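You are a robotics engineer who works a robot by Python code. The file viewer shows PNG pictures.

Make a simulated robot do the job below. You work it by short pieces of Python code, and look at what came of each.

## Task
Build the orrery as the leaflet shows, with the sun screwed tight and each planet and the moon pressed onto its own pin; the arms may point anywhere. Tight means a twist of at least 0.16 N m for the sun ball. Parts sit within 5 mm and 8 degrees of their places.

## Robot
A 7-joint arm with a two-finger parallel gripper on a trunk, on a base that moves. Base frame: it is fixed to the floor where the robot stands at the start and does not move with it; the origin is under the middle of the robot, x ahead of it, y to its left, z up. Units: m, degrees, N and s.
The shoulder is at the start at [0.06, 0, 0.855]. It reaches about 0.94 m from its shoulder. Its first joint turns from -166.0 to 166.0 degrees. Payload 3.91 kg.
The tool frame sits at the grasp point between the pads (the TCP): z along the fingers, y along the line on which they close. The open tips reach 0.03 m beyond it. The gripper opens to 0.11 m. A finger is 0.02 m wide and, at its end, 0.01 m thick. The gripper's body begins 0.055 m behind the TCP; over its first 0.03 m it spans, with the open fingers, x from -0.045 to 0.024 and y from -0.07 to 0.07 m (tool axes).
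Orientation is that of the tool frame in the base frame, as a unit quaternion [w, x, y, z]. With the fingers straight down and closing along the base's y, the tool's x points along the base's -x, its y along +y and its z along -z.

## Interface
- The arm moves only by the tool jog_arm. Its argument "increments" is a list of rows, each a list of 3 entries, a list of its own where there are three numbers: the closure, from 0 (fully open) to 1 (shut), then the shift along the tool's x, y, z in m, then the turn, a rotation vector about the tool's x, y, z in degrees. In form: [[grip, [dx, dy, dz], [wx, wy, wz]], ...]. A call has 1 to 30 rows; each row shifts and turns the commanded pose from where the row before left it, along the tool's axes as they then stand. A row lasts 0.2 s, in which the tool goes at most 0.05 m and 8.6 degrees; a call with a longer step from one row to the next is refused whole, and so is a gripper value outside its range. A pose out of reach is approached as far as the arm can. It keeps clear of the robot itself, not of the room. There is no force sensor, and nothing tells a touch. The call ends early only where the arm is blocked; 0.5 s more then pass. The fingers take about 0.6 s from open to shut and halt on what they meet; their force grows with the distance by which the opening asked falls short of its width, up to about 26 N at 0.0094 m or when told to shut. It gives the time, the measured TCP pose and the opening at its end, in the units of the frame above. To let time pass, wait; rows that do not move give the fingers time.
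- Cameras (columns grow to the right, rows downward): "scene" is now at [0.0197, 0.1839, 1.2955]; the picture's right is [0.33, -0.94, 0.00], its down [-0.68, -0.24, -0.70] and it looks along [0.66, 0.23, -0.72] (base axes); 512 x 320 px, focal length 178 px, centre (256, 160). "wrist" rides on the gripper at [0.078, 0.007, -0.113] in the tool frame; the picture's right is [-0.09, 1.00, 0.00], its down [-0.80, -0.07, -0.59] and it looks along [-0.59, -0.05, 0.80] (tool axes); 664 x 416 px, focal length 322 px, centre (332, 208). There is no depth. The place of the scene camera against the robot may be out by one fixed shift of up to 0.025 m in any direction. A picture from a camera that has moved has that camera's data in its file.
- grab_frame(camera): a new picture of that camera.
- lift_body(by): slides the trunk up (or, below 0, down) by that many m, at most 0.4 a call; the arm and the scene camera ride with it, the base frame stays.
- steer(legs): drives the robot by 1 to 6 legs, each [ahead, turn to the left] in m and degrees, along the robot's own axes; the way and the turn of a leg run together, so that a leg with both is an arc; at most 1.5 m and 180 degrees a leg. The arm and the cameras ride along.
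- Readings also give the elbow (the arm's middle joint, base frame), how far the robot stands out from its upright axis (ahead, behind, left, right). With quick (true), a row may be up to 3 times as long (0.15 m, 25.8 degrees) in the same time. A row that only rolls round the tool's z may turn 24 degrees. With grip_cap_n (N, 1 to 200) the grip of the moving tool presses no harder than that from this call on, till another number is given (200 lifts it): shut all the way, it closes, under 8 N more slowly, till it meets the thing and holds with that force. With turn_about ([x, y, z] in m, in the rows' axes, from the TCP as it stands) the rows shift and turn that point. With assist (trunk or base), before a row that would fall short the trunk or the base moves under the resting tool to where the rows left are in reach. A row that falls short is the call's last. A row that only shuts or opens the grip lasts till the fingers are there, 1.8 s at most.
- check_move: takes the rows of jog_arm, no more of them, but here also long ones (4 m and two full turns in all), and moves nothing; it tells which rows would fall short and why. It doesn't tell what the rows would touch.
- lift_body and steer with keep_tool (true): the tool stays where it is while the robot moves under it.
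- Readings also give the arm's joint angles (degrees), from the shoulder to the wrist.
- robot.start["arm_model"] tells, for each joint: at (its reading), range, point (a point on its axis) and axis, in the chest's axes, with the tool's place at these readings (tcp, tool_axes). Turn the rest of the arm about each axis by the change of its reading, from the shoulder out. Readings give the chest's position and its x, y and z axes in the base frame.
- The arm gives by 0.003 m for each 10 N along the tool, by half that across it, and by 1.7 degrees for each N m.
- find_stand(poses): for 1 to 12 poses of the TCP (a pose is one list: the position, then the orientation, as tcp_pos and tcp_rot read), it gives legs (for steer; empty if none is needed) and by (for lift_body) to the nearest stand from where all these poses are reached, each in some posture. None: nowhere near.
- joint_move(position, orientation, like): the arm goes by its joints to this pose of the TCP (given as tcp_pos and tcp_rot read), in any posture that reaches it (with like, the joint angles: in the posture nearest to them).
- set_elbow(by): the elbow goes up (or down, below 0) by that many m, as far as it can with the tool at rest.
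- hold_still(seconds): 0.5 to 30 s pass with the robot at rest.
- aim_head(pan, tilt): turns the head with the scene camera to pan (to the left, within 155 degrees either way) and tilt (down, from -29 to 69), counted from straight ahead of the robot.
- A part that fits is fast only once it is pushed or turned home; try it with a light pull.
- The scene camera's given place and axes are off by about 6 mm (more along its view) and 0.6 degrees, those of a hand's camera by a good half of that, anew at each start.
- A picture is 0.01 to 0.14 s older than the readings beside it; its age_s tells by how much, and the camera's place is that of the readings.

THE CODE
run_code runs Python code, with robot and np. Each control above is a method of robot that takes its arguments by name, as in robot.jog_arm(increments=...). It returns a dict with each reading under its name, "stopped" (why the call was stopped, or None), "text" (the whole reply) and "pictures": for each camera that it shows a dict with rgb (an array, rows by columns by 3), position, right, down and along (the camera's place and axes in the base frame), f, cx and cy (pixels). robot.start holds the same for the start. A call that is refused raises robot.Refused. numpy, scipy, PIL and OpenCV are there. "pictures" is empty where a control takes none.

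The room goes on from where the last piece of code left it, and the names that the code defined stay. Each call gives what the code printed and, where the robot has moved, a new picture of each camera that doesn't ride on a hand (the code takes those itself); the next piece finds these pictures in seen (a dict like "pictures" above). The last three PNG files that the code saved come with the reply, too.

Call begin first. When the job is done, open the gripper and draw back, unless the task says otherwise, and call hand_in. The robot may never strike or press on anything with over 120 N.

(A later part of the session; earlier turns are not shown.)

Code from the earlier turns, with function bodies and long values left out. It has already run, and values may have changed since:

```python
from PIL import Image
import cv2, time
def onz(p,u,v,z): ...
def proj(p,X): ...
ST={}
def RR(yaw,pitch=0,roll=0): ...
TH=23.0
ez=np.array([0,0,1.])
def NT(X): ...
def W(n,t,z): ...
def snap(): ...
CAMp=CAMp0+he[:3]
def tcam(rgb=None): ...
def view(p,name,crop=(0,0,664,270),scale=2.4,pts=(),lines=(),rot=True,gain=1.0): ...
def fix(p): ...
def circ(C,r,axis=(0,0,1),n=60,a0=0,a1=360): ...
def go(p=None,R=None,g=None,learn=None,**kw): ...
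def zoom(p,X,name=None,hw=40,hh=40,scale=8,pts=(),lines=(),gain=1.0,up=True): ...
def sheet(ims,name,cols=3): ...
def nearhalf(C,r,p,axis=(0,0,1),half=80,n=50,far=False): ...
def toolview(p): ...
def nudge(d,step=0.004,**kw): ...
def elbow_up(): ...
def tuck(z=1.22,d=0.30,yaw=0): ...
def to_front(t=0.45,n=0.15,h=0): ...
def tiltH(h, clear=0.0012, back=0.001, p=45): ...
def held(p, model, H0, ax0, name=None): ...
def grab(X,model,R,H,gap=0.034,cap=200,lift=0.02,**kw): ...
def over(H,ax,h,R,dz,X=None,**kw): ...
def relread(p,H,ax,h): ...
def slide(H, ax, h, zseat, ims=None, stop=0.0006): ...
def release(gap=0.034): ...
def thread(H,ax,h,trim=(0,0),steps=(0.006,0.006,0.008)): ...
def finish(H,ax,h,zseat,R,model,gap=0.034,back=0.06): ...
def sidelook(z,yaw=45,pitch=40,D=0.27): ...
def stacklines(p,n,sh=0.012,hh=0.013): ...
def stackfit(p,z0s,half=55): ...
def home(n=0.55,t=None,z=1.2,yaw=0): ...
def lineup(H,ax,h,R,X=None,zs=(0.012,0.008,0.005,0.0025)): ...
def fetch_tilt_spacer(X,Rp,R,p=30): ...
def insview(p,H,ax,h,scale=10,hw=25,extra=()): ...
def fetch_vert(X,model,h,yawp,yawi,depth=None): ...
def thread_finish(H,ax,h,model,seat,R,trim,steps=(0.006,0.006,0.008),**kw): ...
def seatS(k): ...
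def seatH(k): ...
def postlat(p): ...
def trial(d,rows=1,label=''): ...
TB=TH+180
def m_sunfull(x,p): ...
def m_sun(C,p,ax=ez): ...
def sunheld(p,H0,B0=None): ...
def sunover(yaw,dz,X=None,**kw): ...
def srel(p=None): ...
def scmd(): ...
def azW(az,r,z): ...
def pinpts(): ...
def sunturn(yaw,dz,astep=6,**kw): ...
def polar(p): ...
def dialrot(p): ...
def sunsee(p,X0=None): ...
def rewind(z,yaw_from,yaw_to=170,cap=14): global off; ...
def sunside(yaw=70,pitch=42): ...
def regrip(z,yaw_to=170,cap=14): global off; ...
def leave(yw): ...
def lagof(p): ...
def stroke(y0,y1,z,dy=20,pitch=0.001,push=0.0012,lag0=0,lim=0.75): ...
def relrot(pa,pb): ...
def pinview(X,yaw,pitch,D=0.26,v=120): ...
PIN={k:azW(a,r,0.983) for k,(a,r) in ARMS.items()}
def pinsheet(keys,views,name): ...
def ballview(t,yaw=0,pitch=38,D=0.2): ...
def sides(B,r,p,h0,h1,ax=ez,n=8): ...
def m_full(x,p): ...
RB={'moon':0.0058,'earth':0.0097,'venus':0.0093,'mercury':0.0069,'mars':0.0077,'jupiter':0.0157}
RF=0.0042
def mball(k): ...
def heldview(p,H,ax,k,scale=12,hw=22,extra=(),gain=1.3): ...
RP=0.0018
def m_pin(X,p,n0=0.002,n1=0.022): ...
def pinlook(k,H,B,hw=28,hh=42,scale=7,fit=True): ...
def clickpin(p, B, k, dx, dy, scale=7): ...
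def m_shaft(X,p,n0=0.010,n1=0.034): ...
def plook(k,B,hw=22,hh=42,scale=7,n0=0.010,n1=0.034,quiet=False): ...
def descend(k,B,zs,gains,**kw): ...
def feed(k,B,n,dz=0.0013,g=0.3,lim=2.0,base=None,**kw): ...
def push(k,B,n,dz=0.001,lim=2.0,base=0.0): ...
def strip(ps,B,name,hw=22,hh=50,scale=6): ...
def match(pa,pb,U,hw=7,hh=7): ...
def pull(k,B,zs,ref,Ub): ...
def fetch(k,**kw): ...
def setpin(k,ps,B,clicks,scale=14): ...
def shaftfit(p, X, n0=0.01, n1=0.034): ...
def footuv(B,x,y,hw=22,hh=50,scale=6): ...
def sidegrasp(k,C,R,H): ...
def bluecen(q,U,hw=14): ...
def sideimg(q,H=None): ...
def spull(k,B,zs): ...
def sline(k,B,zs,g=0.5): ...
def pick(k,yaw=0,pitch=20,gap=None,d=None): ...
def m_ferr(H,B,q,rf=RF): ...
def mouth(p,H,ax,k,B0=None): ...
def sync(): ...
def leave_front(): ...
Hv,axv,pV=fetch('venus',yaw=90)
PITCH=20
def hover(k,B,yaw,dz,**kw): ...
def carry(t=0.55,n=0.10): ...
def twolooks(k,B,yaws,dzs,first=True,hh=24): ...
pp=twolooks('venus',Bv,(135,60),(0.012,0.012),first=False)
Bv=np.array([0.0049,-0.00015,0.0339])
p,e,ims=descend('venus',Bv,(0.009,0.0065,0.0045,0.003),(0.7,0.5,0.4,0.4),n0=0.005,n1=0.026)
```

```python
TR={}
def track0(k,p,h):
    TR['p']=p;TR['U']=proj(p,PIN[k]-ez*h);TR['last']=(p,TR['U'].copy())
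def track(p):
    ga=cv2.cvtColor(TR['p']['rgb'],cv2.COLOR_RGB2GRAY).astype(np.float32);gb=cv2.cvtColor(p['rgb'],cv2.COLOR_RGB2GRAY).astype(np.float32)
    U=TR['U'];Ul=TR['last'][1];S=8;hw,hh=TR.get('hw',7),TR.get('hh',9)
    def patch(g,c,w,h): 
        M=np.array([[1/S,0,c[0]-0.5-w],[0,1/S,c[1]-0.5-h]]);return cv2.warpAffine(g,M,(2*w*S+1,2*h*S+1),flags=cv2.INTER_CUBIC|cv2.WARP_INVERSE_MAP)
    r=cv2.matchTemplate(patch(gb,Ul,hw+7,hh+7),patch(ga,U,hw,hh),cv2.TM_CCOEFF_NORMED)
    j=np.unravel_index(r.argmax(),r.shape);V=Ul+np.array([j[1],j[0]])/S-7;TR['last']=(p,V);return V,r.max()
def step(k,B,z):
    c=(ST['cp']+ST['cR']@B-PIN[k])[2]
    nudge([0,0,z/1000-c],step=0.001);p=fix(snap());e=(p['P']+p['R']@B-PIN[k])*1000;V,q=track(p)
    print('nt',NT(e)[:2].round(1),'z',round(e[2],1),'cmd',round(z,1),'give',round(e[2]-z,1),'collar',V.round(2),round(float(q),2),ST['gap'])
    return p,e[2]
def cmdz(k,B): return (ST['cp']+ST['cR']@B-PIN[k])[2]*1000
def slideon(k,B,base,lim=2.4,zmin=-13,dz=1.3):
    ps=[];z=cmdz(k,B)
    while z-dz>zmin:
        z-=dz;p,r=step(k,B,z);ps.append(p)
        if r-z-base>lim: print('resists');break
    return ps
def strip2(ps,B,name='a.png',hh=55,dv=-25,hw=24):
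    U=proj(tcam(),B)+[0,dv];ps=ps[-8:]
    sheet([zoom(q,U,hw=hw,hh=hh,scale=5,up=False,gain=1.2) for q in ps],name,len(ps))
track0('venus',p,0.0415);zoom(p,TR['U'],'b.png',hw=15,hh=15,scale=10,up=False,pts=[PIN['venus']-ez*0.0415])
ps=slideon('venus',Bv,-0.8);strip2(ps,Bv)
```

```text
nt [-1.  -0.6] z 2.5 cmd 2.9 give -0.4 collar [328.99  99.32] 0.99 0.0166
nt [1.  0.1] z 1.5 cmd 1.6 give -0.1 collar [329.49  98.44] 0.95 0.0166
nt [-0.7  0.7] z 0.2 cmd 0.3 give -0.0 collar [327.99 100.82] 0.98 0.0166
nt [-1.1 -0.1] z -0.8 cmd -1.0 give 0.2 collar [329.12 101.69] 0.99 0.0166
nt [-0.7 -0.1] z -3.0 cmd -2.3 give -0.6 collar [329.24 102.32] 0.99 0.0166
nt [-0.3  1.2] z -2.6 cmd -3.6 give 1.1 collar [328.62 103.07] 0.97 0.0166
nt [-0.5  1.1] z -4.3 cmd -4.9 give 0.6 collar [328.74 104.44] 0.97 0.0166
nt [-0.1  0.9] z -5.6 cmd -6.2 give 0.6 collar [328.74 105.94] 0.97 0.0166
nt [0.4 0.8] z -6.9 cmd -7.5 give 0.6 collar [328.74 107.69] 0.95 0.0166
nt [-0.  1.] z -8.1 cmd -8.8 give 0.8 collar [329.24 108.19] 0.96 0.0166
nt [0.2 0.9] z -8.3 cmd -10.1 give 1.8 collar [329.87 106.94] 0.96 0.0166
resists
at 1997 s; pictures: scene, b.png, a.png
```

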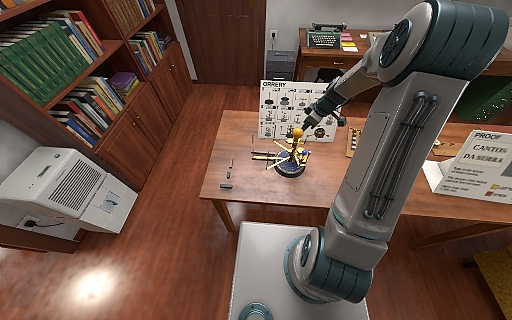

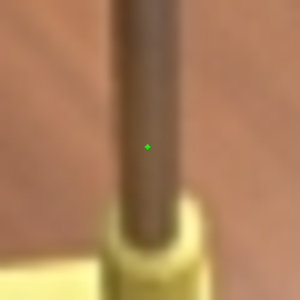

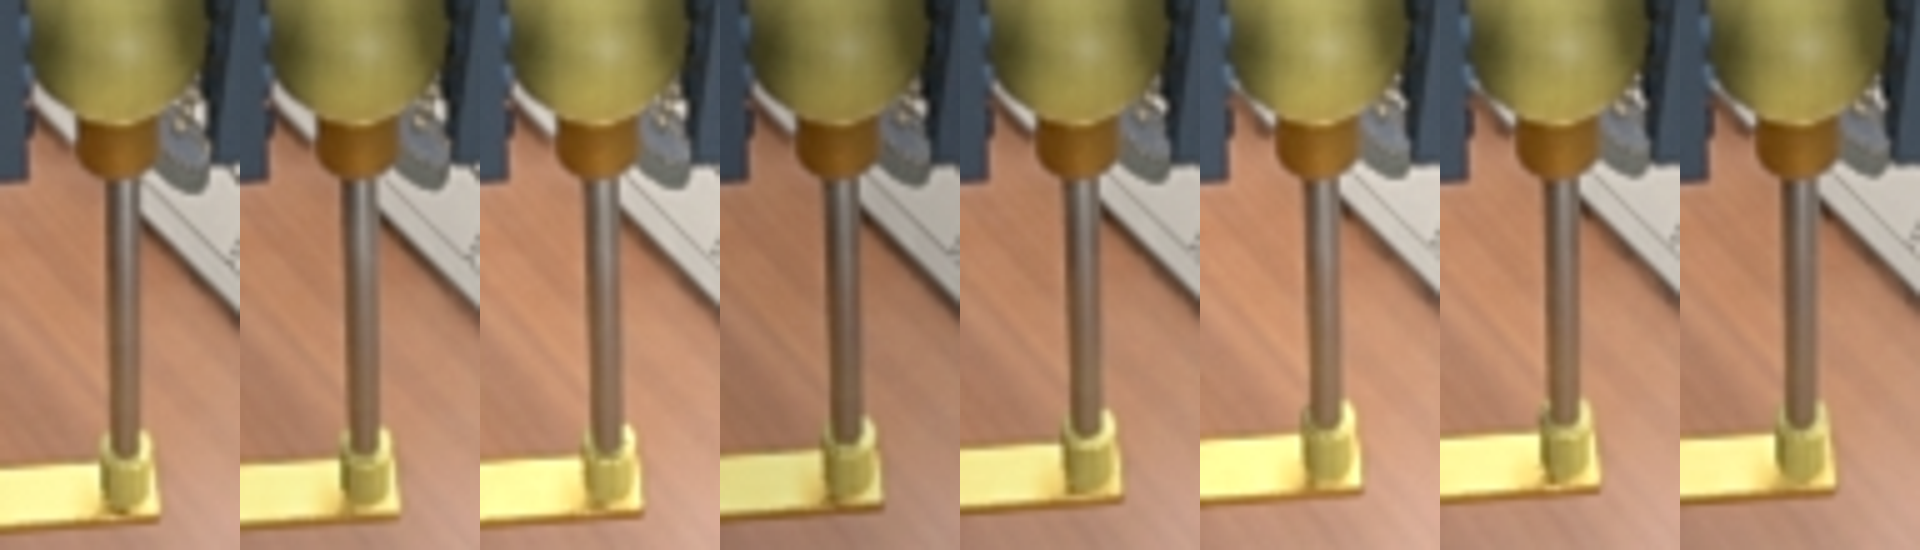

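```python
ps=[step('venus',Bv,z)[0] for z in (-11.3,-9,-7.2,-6.0,-5.0)]
strip2(ps,Bv)
```

```text
nt [ 1.9 -0.3] z -9.4 cmd -11.3 give 1.9 collar [331.37 107.44] 0.96 0.0166
nt [0.  0.4] z -8.2 cmd -9 give 0.8 collar [330.12 107.19] 0.98 0.0166
nt [-0.1  0.2] z -7.1 cmd -7.2 give 0.1 collar [329.87 106.94] 0.97 0.0166
nt [-0.2  0.6] z -5.6 cmd -6.0 give 0.4 collar [329.24 107.32] 0.95 0.0166
nt [-0.1  0.7] z -5.6 cmd -5.0 give -0.6 collar [329.12 107.07] 0.95 0.0166
at 2001 s; pictures: scene, a.png
```

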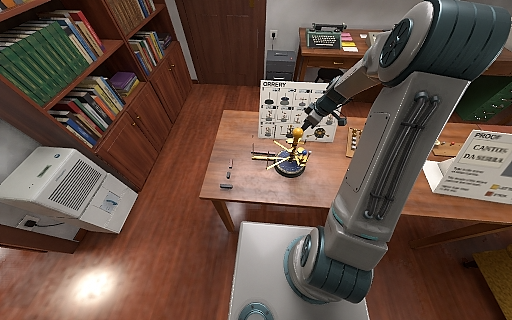

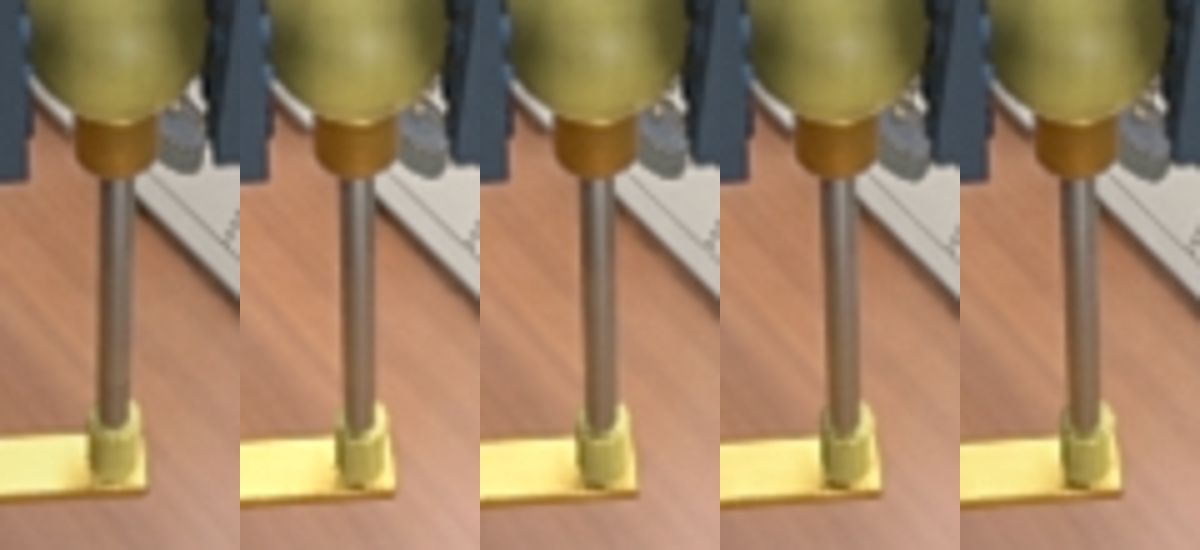

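```python
ps=[step('venus',Bv,z)[0] for z in (-4.0,)]
ps+=[step('venus',Bv,z)[0] for z in (-6.5,)]
```

```text
nt [-1.2  2.1] z -5.6 cmd -4.0 give -1.6 collar [328.24 107.44] 0.96 0.0166
nt [-1.1  1.7] z -6.6 cmd -6.5 give -0.1 collar [328.49 107.44] 0.96 0.0166
at 2003 s; pictures: scene
```

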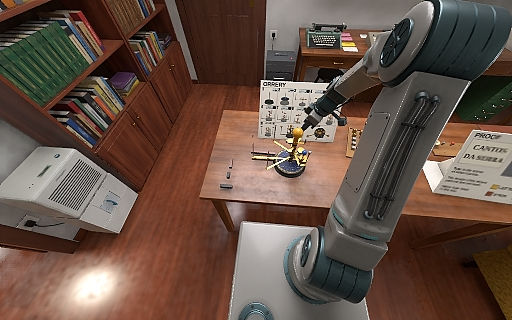

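```python
def letgo(k,H,ax,gap=None):
    release(2*RB[k]+0.013 if gap is None else gap);p=fix(snap());V,q=track(p)
    if k in RB and k!='saturn':
        H2=held(p,mball(k),H,ax)[0];print('released: ball',(H2*1000).round(1),'collar-ball',(V-proj(tcam(),H2)).round(2))
    u=-ST['cR'][:,2];nudge(u*0.012,step=0.003);nudge(u*0.015+ez*0.02,step=0.008)
    p=fix(snap());view(p,'d.png');return p
p=ps[-1];print('held collar-ball',TR['last'][1]-proj(tcam(),held(p,mball('venus'),Hv,axv)[0]))
pVend=letgo('venus',Hv,axv)
```

```text
held collar-ball [ -2.4016 -70.4103]
released: ball [ 1.  -0.3 19.8] collar-ball [ -1.2  -69.33]
at 2007 s; pictures: scene, d.png
```

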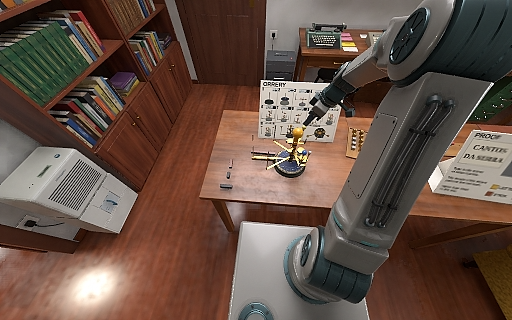

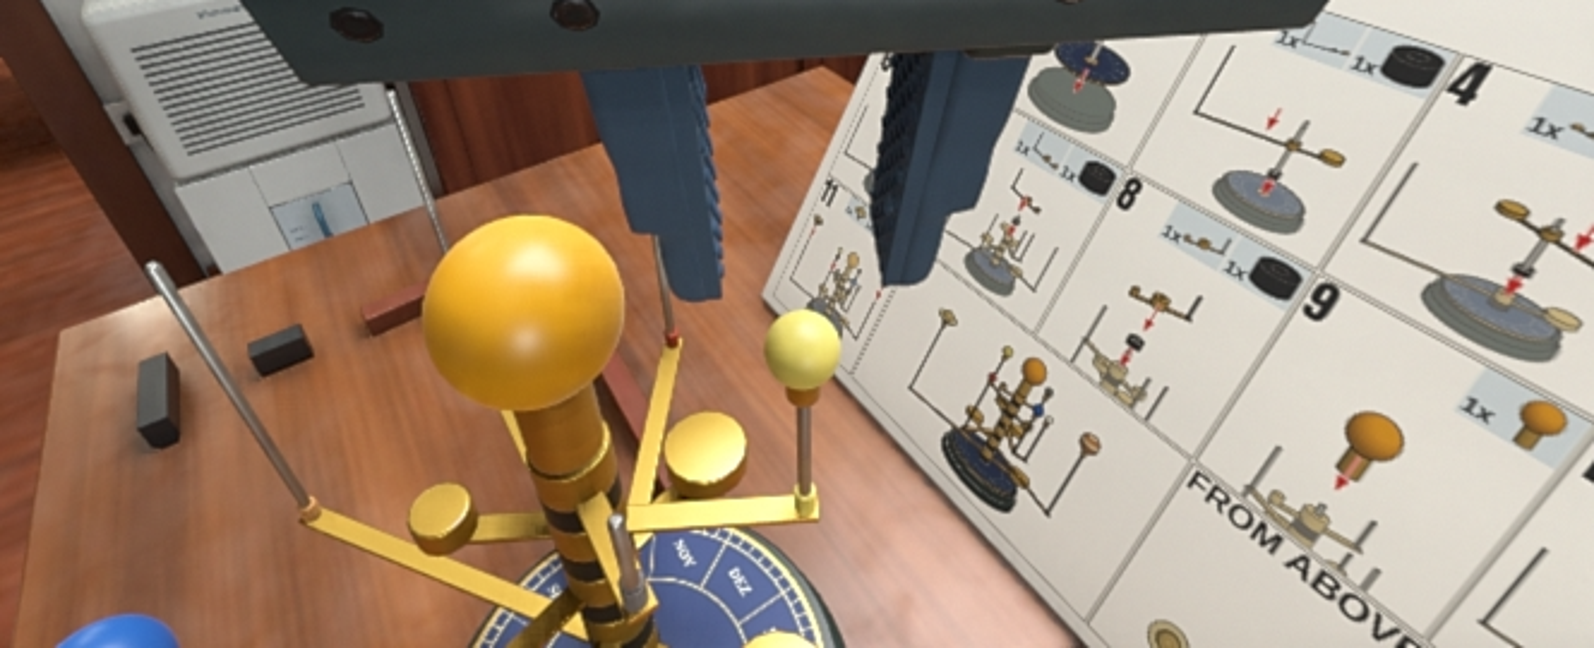

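```python
Hy,axy,pY=fetch('mercury',yaw=0);print(Hy,axy,mouth(pY,Hy,axy,'mercury'))
```

```text
[0.5, -26.9, 0.4, 133.3, 0.2, 73.6, 0.0] [0.4199 0.5446 1.2204]
base [   1.496   -0.275 -179.6  ]
[1.0, 42.3, 0.0, 109.6, 0.5, 7.8, -0.9]
grasp error (n,t,z mm) [ 0.6 -0.2  0.3]
gap 0.012 held at [-0.     -0.0005  0.0198] shift mm [-0.5 -0.5 -0.3]
mouth off (y,x mm) [0.41 0.56]
[-0.     -0.0005  0.0198] [-0.3439 -0.0011 -0.939 ] (array([ 0.    , -0.0005,  0.0198]), array([ 0.0043, -0.0001,  0.033 ]))
at 2069 s; pictures: scene, b.png, a.png, c.png
```

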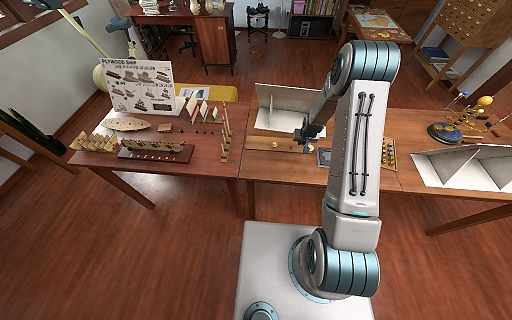

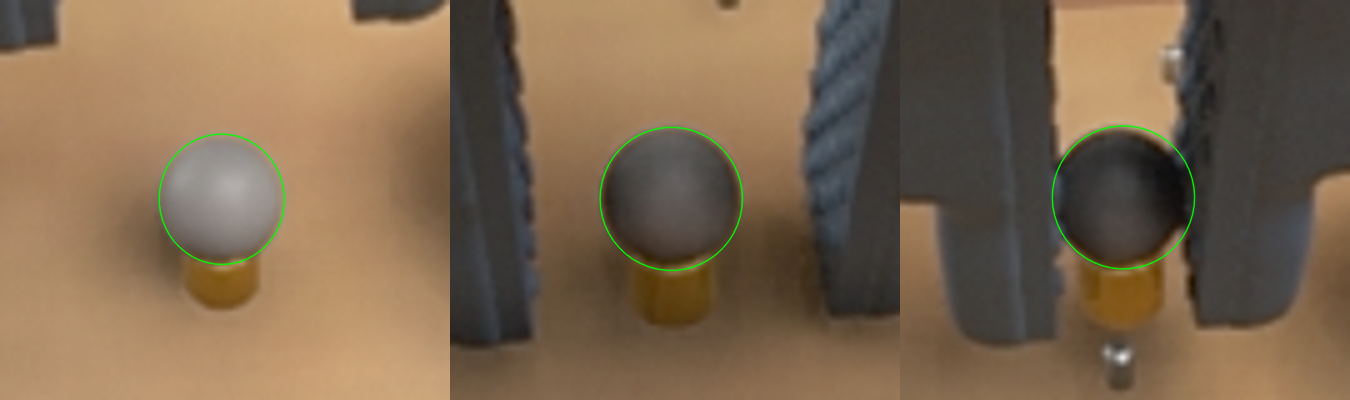

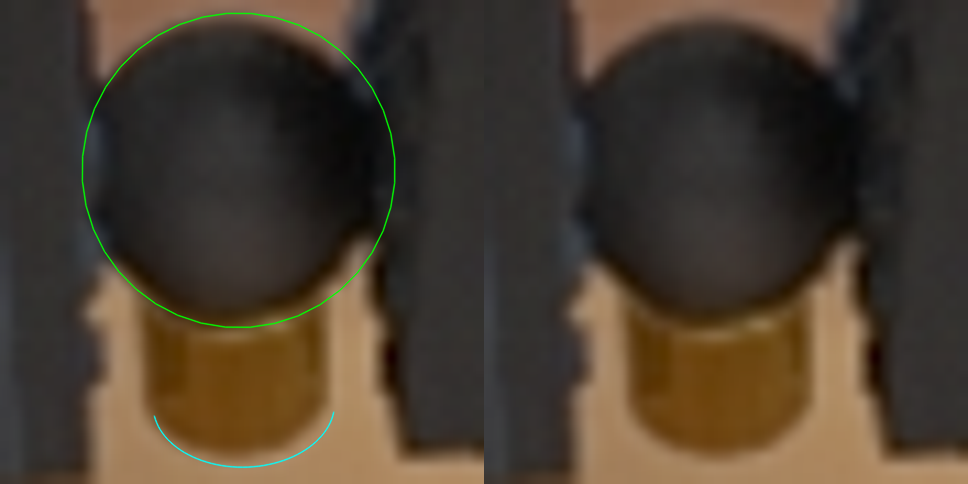

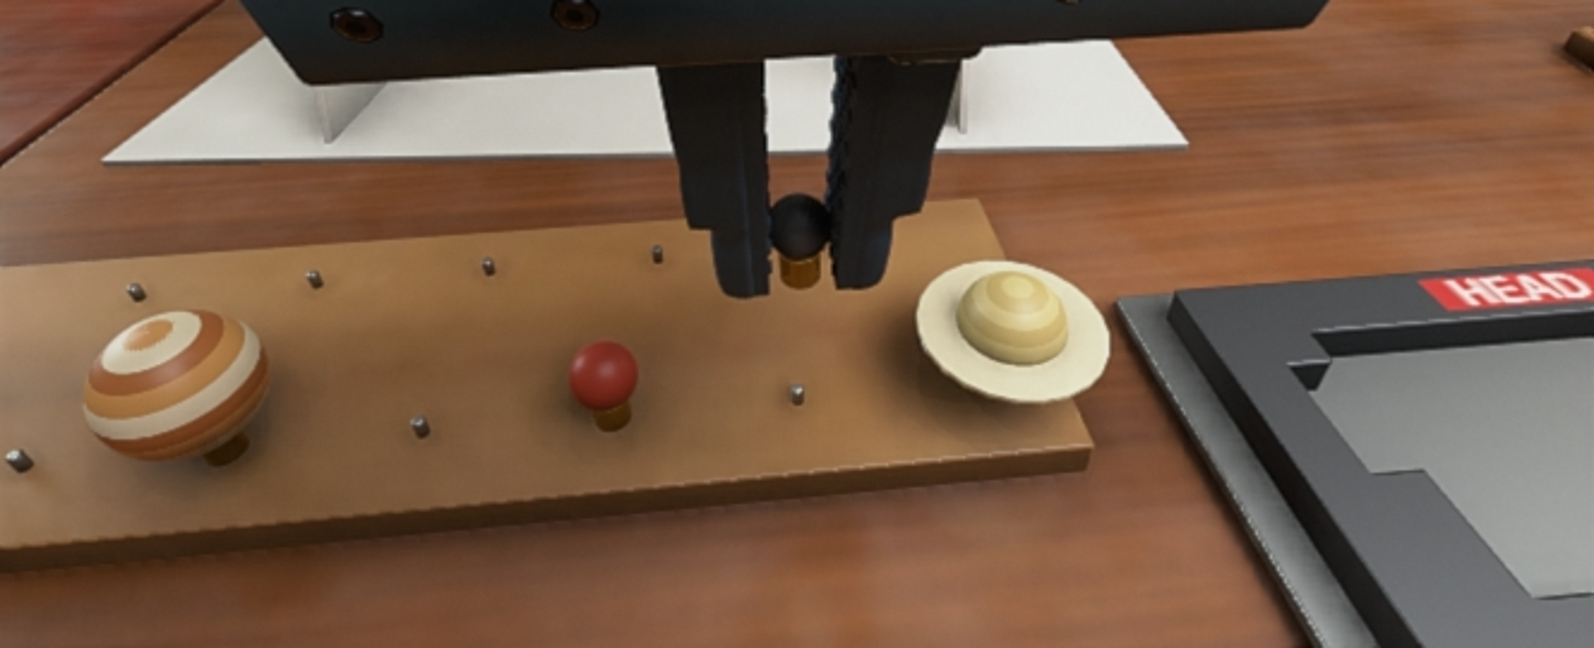

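```python
By=np.array([0.0046,-0.0001,0.0328])
carry(t=0.50,n=0.15);home(n=0.52,t=0.50,z=1.18)
PIN['mercury'][2]=0.9847
R=RR(TH+90,20);T=PIN['mercury']-R@By
go(T+W(0,-0.03,0.13),RR(TH+90,0),step=0.03);elbow_up()
go(T+W(0,-0.025,0.07),R,step=0.02);go(T+W(0,-0.02,0.014),R,step=0.01);go(T+W(0,-0.006,0.012),R,step=0.004,learn=False)
pp=twolooks('mercury',By,(90,),(0.011,),first=False)
print(mouth(pp[-1],Hy,axy,'mercury'))
```

```text
base [0.149 0.522 0.   ]
0.012 [0.9, -21.7, 0.6, 130.5, 0.2, 71.3, -0.6]
[2.0, -8.3, -2.0, 125.8, -0.4, 62.5, -3.9] [0.5199 0.5006 1.1793]
90 mouth-pin [ 0.3  0.  10.1] [14.7, 27.5, 8.1, 109.9, 22.0, 47.8, -113.0]
mouth off (y,x mm) [2.93 0.62]
(array([-0.0002, -0.0001,  0.0197]), array([0.0039, 0.0028, 0.0326]))
at 2128 s; pictures: scene, a.png, b.png
```

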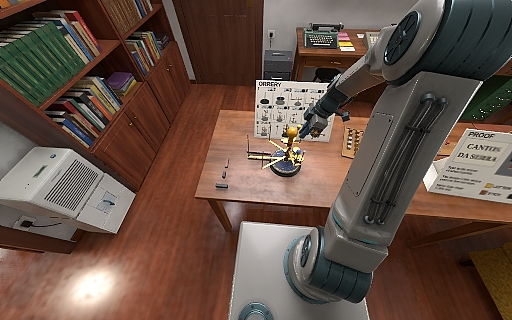

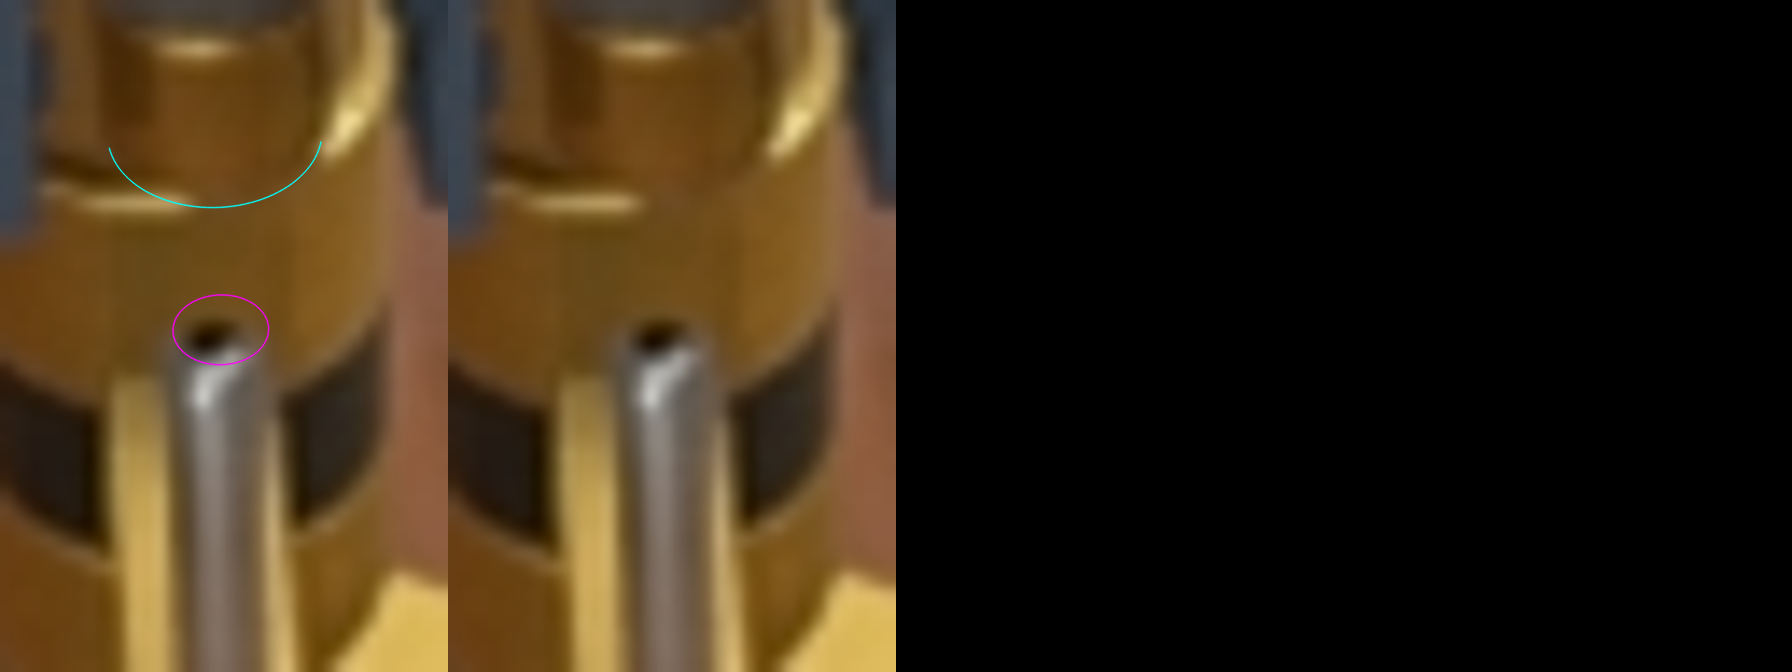

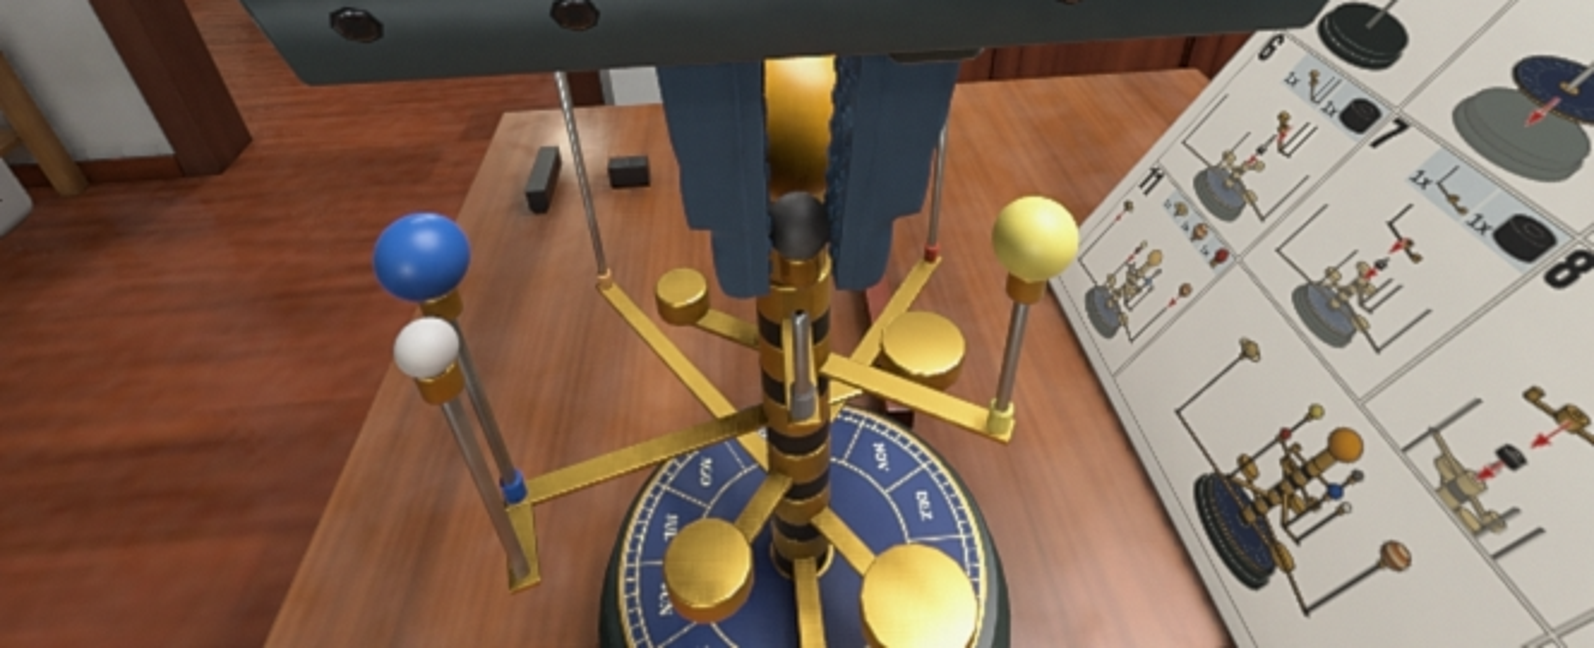

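```python
o=clickpin(pp[0],By,'mercury',-6,27,14);X=onz(*o,0.9843);print(NT(X),NT(PIN['mercury']))
PIN['mercury']=np.r_[(0.4*X+0.6*PIN['mercury'])[:2],0.9843]
p,e,ims=descend('mercury',By,(0.0085,0.0065,0.0045,0.003),(0.6,0.5,0.4,0.4),n0=0.004,n1=0.018,hh=30,scale=9)
sheet(ims,'a.png',4)
```

```text
[0.6781 0.532  0.9843] [0.6781 0.5329 0.9847]
tool xy [-4.  -0.4] z 10.5 cmd z 11.4 give -0.9 shaft off 0.1 gap 0.012
tool xy [-4.2  0.6] z 9.7 cmd z 9.4 give 0.2 shaft off 0.6 gap 0.012
tool xy [-1.8  0.3] z 6.6 cmd z 6.3 give 0.3 shaft off 0.7 gap 0.012
tool xy [-1.2  0.9] z 3.8 cmd z 4.2 give -0.3 shaft off 0.2 gap 0.012
tool xy [-1.2  1. ] z 3.9 cmd z 3.3 give 0.5 shaft off 0.2 gap 0.012
at 2130 s; pictures: scene, a.png
```

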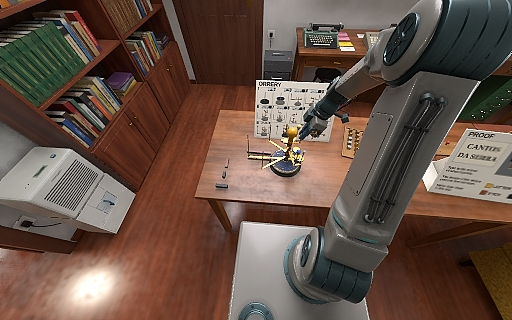

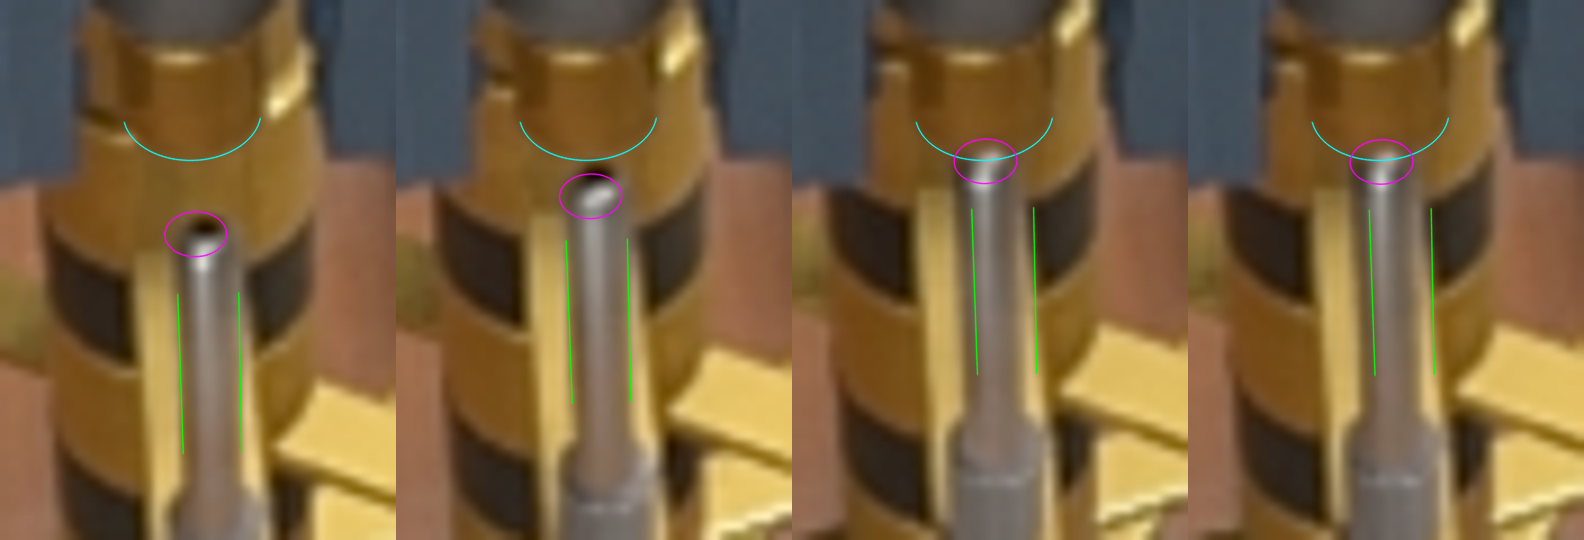

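```python
nudge(-ST['cR'][:,1]*0.00055-ez*0.001,step=0.001)
p,e,im=plook('mercury',By,n0=0.004,n1=0.018,hh=30,scale=9);Image.fromarray(im).save('b.png')
TR['hw']=8;TR['hh']=8
track0('mercury',p,0.028);zoom(p,TR['U'],'c.png',hw=15,hh=15,scale=10,up=False,pts=[PIN['mercury']-ez*0.028])
ps=slideon('mercury',By,0.2,lim=2.2);strip2(ps,By,hh=42,dv=-12)
```

```text
tool xy [-2.2  0.9] z 2.1 cmd z 2.3 give -0.3 shaft off 0.1 gap 0.012
nt [-0.9  0.8] z 0.9 cmd 1.0 give -0.1 collar [327.76 113.5 ] 0.97 0.012
nt [-2.2 -0.3] z 0.2 cmd -0.3 give 0.5 collar [327.01 114.88] 0.96 0.012
nt [-0.5 -0.8] z 0.5 cmd -1.6 give 2.0 collar [327.63 115.13] 0.95 0.012
nt [-0.3  0.2] z -1.5 cmd -2.9 give 1.4 collar [328.01 114.88] 0.93 0.012
nt [0.  0.1] z -1.6 cmd -4.2 give 2.6 collar [328.38 114.88] 0.9 0.012
resists
at 2134 s; pictures: scene, b.png, c.png, a.png
```

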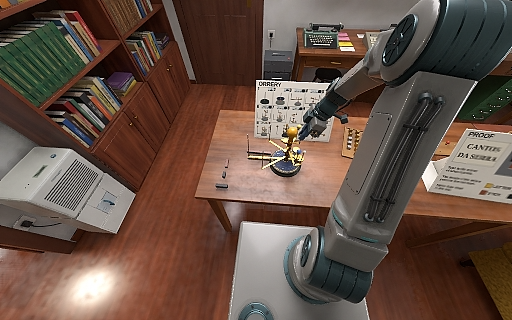

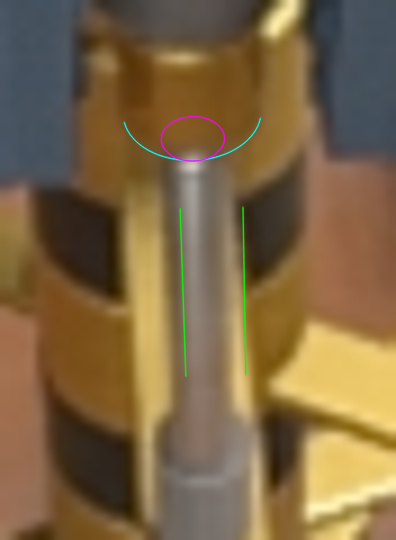

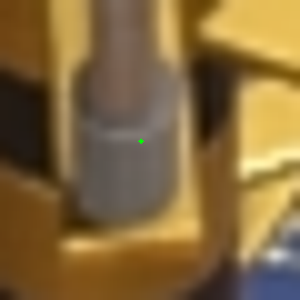

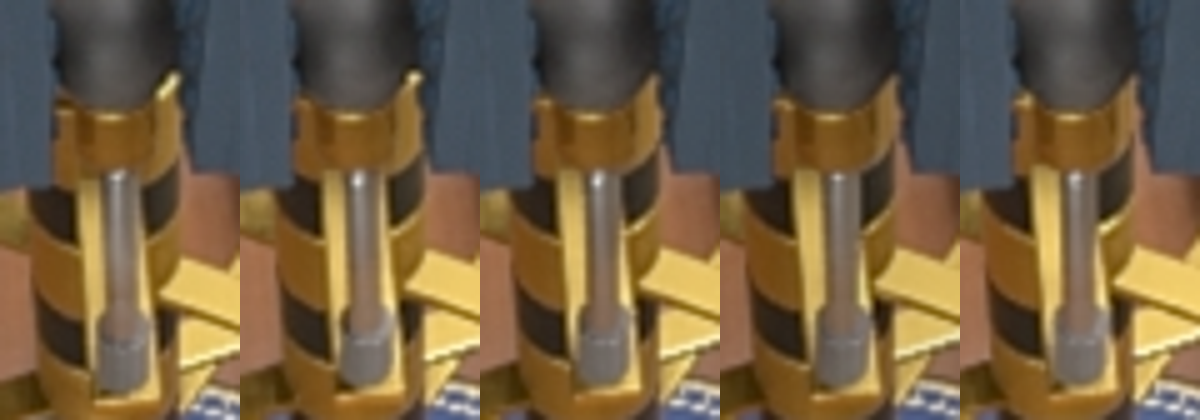

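```python
psT=list(ps);pRef=TR['p']
p1_,_=step('mercury',By,0.5);p2_,_=step('mercury',By,6.0)
U=proj(tcam(),By)
def raw(q): return zoom(q,U+[0,-14],hw=14,hh=32,scale=12,up=False,gain=1.5)
ims=[]
for q in [p2_,pRef,psT[0],psT[1],psT[4]]:
    a=zoom(toolview(q),U+[0,-14],hw=14,hh=32,scale=12,up=False,gain=1.5,lines=[(circ(By,0.0042,axy),(0,255,255))],pts=[By]);ims.append(a)
sheet(ims,'a.png',5)
```

```text
nt [0.3 0.4] z -0.7 cmd 0.5 give -1.2 collar [328.38 114.5 ] 0.9 0.012
nt [-0.2 -0.1] z 4.5 cmd 6.0 give -1.5 collar [328.51 110.75] 0.94 0.012
at 2137 s; pictures: scene, a.png
```

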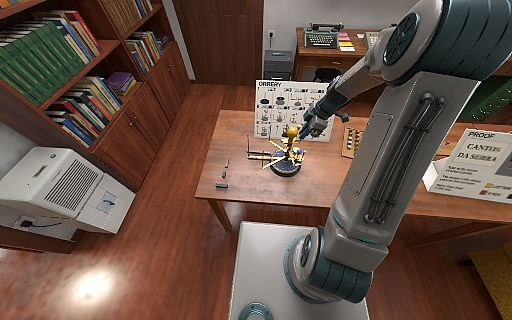

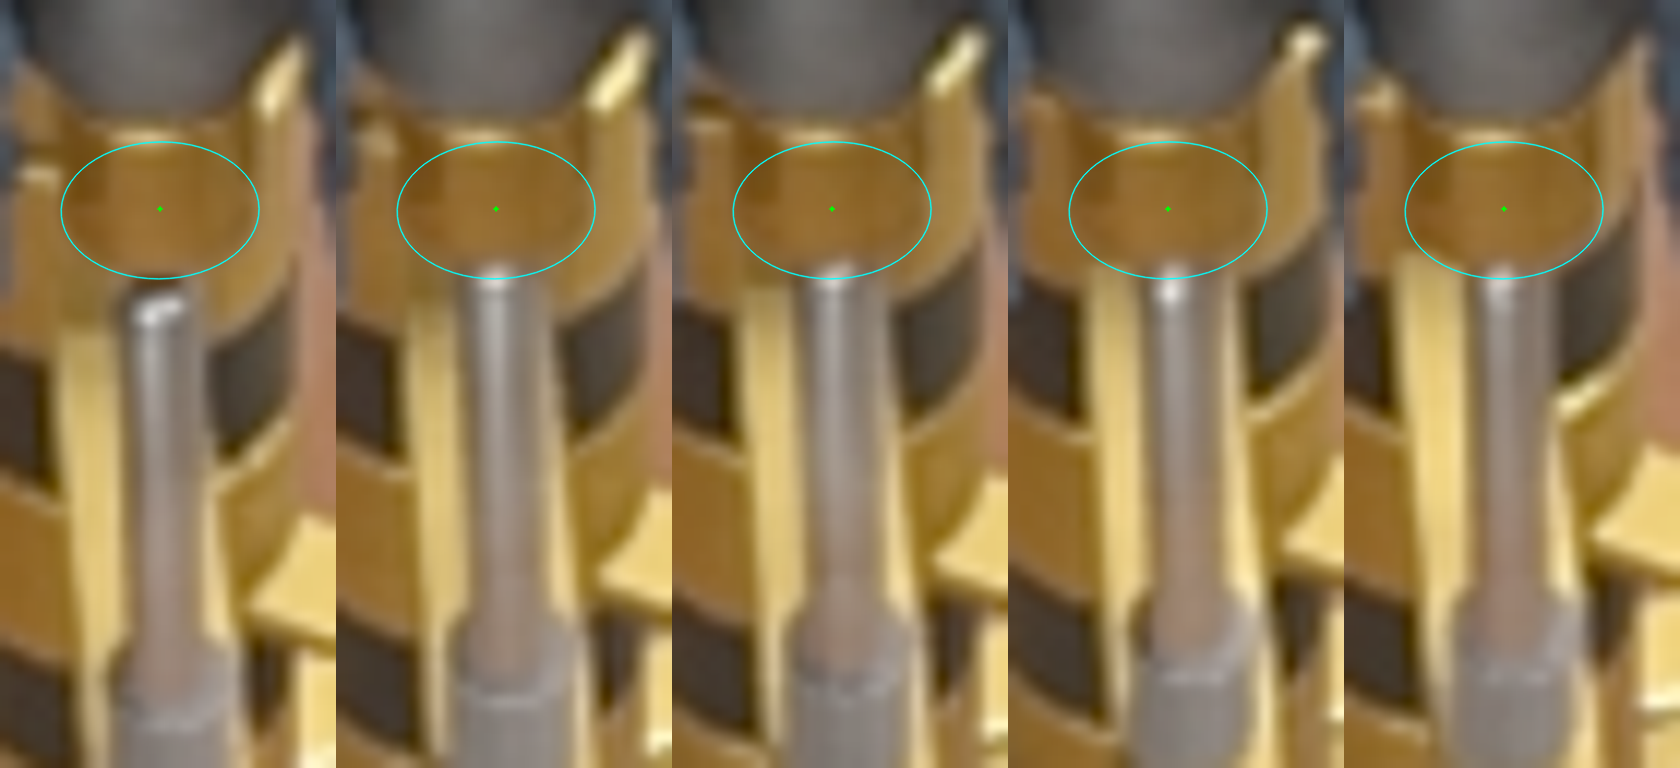

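```python
ray_=(By-CAMp)/np.linalg.norm(By-CAMp)
By=By+ray_*0.0026+np.array([-0.0005,0,-0.0002]);print(By,TR['U'])
def eread(k,B):
    p=fix(snap());e=(p['P']+p['R']@B-PIN[k]);V,q=track(p);print('nt z',(NT(e)*1000).round(1),'cmd z',round(cmdz(k,B),1),'collar',V.round(2));return p,e
p,e=eread('mercury',By)
nudge([-e[0]*0.9,-e[1]*0.9,0.0035-e[2]],step=0.0015);p,e=eread('mercury',By);ps=[p]
nudge([-e[0]*0.4,-e[1]*0.4,0.0022-e[2]],step=0.001);p,e=eread('mercury',By);ps.append(p)
def rawstrip(ps,B,ax,name='a.png',hh=32,dv=-14):
    U=proj(tcam(),B);sheet([zoom(toolview(q),U+[0,dv],hw=14,hh=hh,scale=10,up=False,gain=1.5,lines=[(circ(B,0.0042,ax),(0,255,255))],pts=[B]) for q in ps[-6:]],name,len(ps[-6:]))
rawstrip(ps,By,axy)
```

```text
[ 0.0029 -0.0002  0.0349] [327.8827 112.8778]
nt z [-0.   2.2  3.1] cmd z 4.6 collar [328.51 110.75]
nt z [-0.4  0.4  4.7] cmd z 5.0 collar [329.01 111.63]
nt z [ 0.4 -0.1  1.6] cmd z 2.5 collar [328.01 115.63]
at 2138 s; pictures: scene, a.png
```

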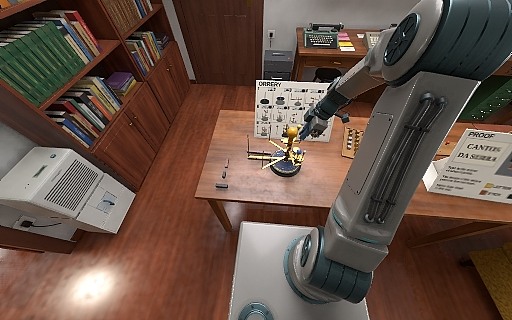

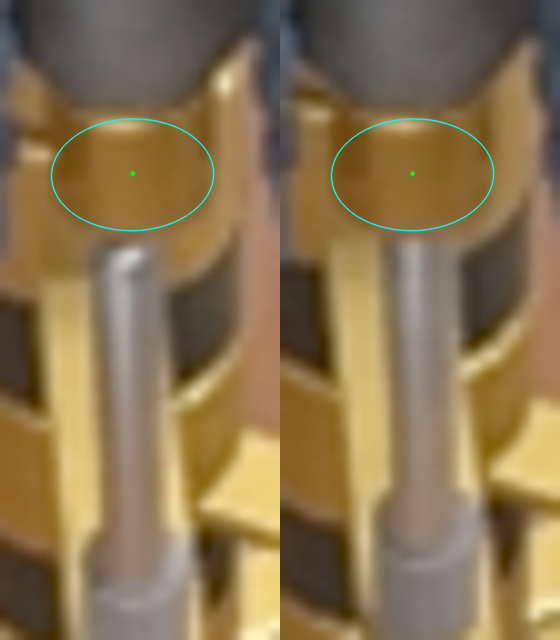

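```python
nudge(-ST['cR'][:,1]*0.0004-ez*0.001,step=0.001);p,e=eread('mercury',By);ps=[p]
z=cmdz('mercury',By)
for i in range(4):
    z-=1.1;p,r=step('mercury',By,z);ps.append(p)
    if r-z>1.5: break
rawstrip(ps,By,axy)
```

```text
nt z [0.7 0.6 1.9] cmd z 1.5 collar [329.76 115.38]
nt [0.6 0.3] z -0.2 cmd 0.4 give -0.6 collar [329.88 116.75] 0.96 0.012
nt [ 1.  -1.6] z -1.1 cmd -0.7 give -0.3 collar [329.88 118.5 ] 0.96 0.012
nt [ 1.3 -0.2] z -3.0 cmd -1.8 give -1.1 collar [329.26 119.63] 0.86 0.012
nt [ 1.3 -0. ] z -2.9 cmd -2.9 give -0.0 collar [328.88 119.63] 0.87 0.012
at 2141 s; pictures: scene, a.png
```

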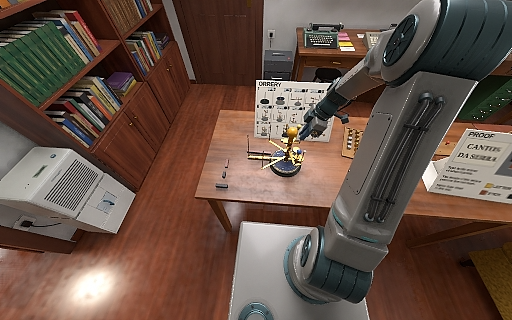

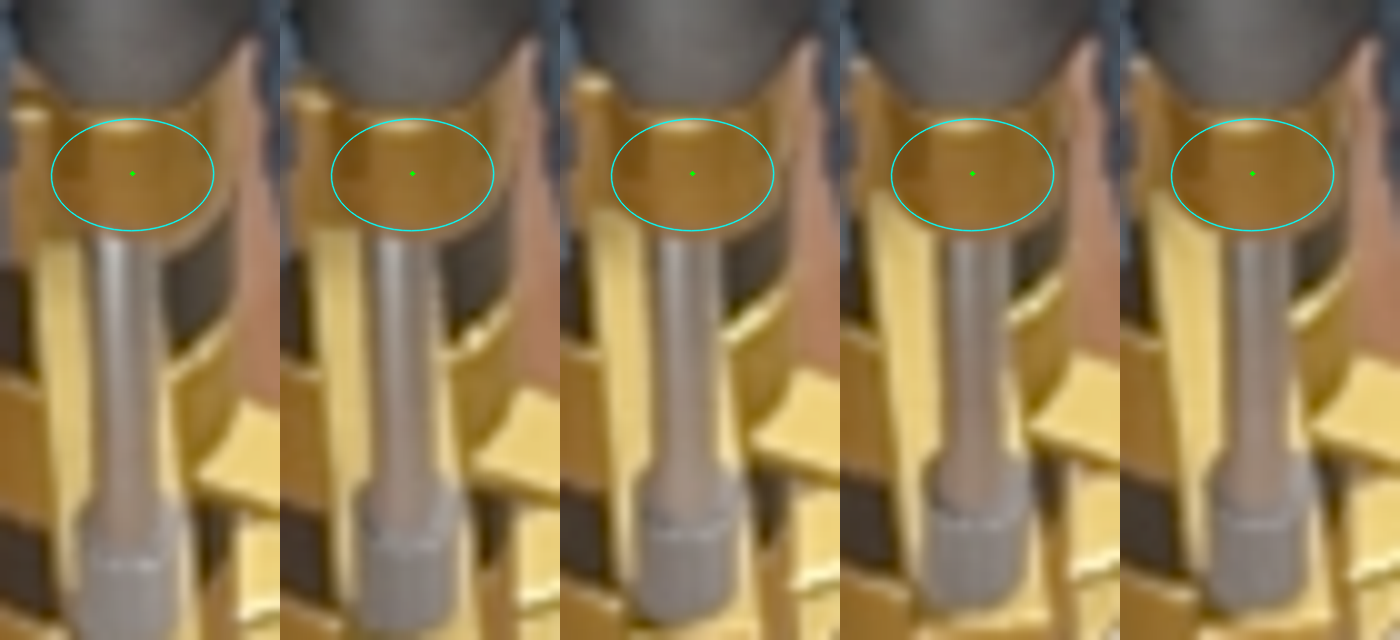

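```python
ps=ps[-2:]
for i in range(3):
    z-=1.0;p,r=step('mercury',By,z);ps.append(p)
    if r-z>1.6: break
rawstrip(ps,By,axy)
```

```text
nt [ 1.2 -0.9] z -3.4 cmd -3.9 give 0.6 collar [328.88 120.75] 0.86 0.012
nt [ 0.5 -0.8] z -4.3 cmd -4.9 give 0.7 collar [329.01 122.5 ] 0.8 0.012
nt [ 1.  -0.7] z -5.8 cmd -5.9 give 0.1 collar [328.88 123.75] 0.81 0.012
at 2143 s; pictures: scene, a.png
```

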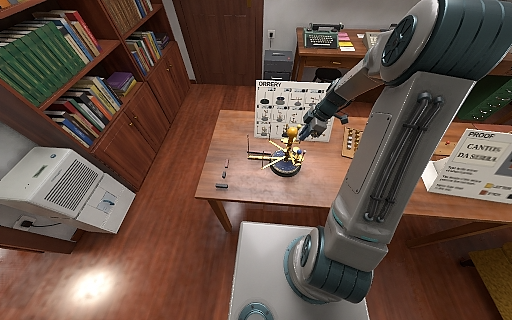

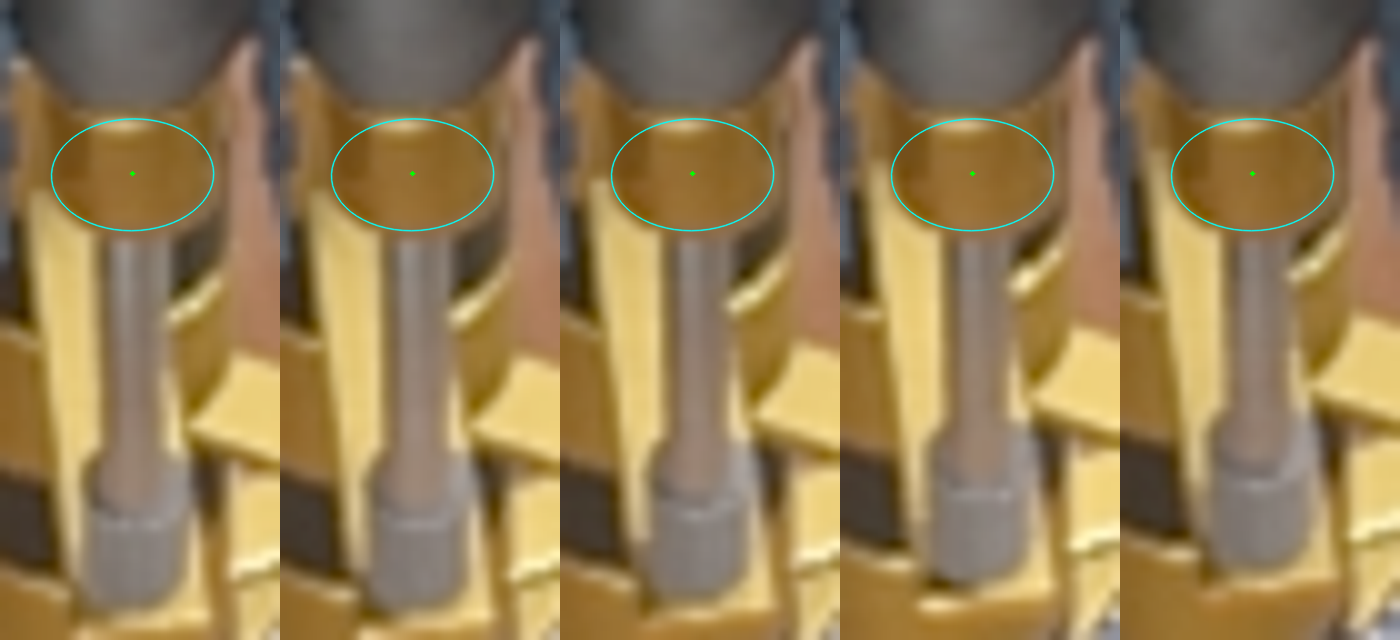

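```python
TR['p']=ps[-1];TR['U']=TR['last'][1].copy()
ps=[ps[-1]]+slideon('mercury',By,-0.2,lim=2.6,dz=1.1);rawstrip(ps,By,axy)
```

```text
nt [ 0.4 -0.6] z -8.3 cmd -7.0 give -1.3 collar [328.88 125.25] 0.95 0.012
nt [ 0.1 -0.3] z -9.1 cmd -8.1 give -1.0 collar [328.26 126.75] 0.89 0.012
nt [-0.2 -1. ] z -9.8 cmd -9.2 give -0.5 collar [328.13 127.5 ] 0.87 0.0121
nt [ 0.  -1.2] z -9.8 cmd -10.3 give 0.5 collar [328.26 127.63] 0.86 0.012
nt [ 0.6 -0.3] z -8.8 cmd -11.4 give 2.6 collar [328.63 127.75] 0.92 0.012
resists
at 2146 s; pictures: scene, a.png
```

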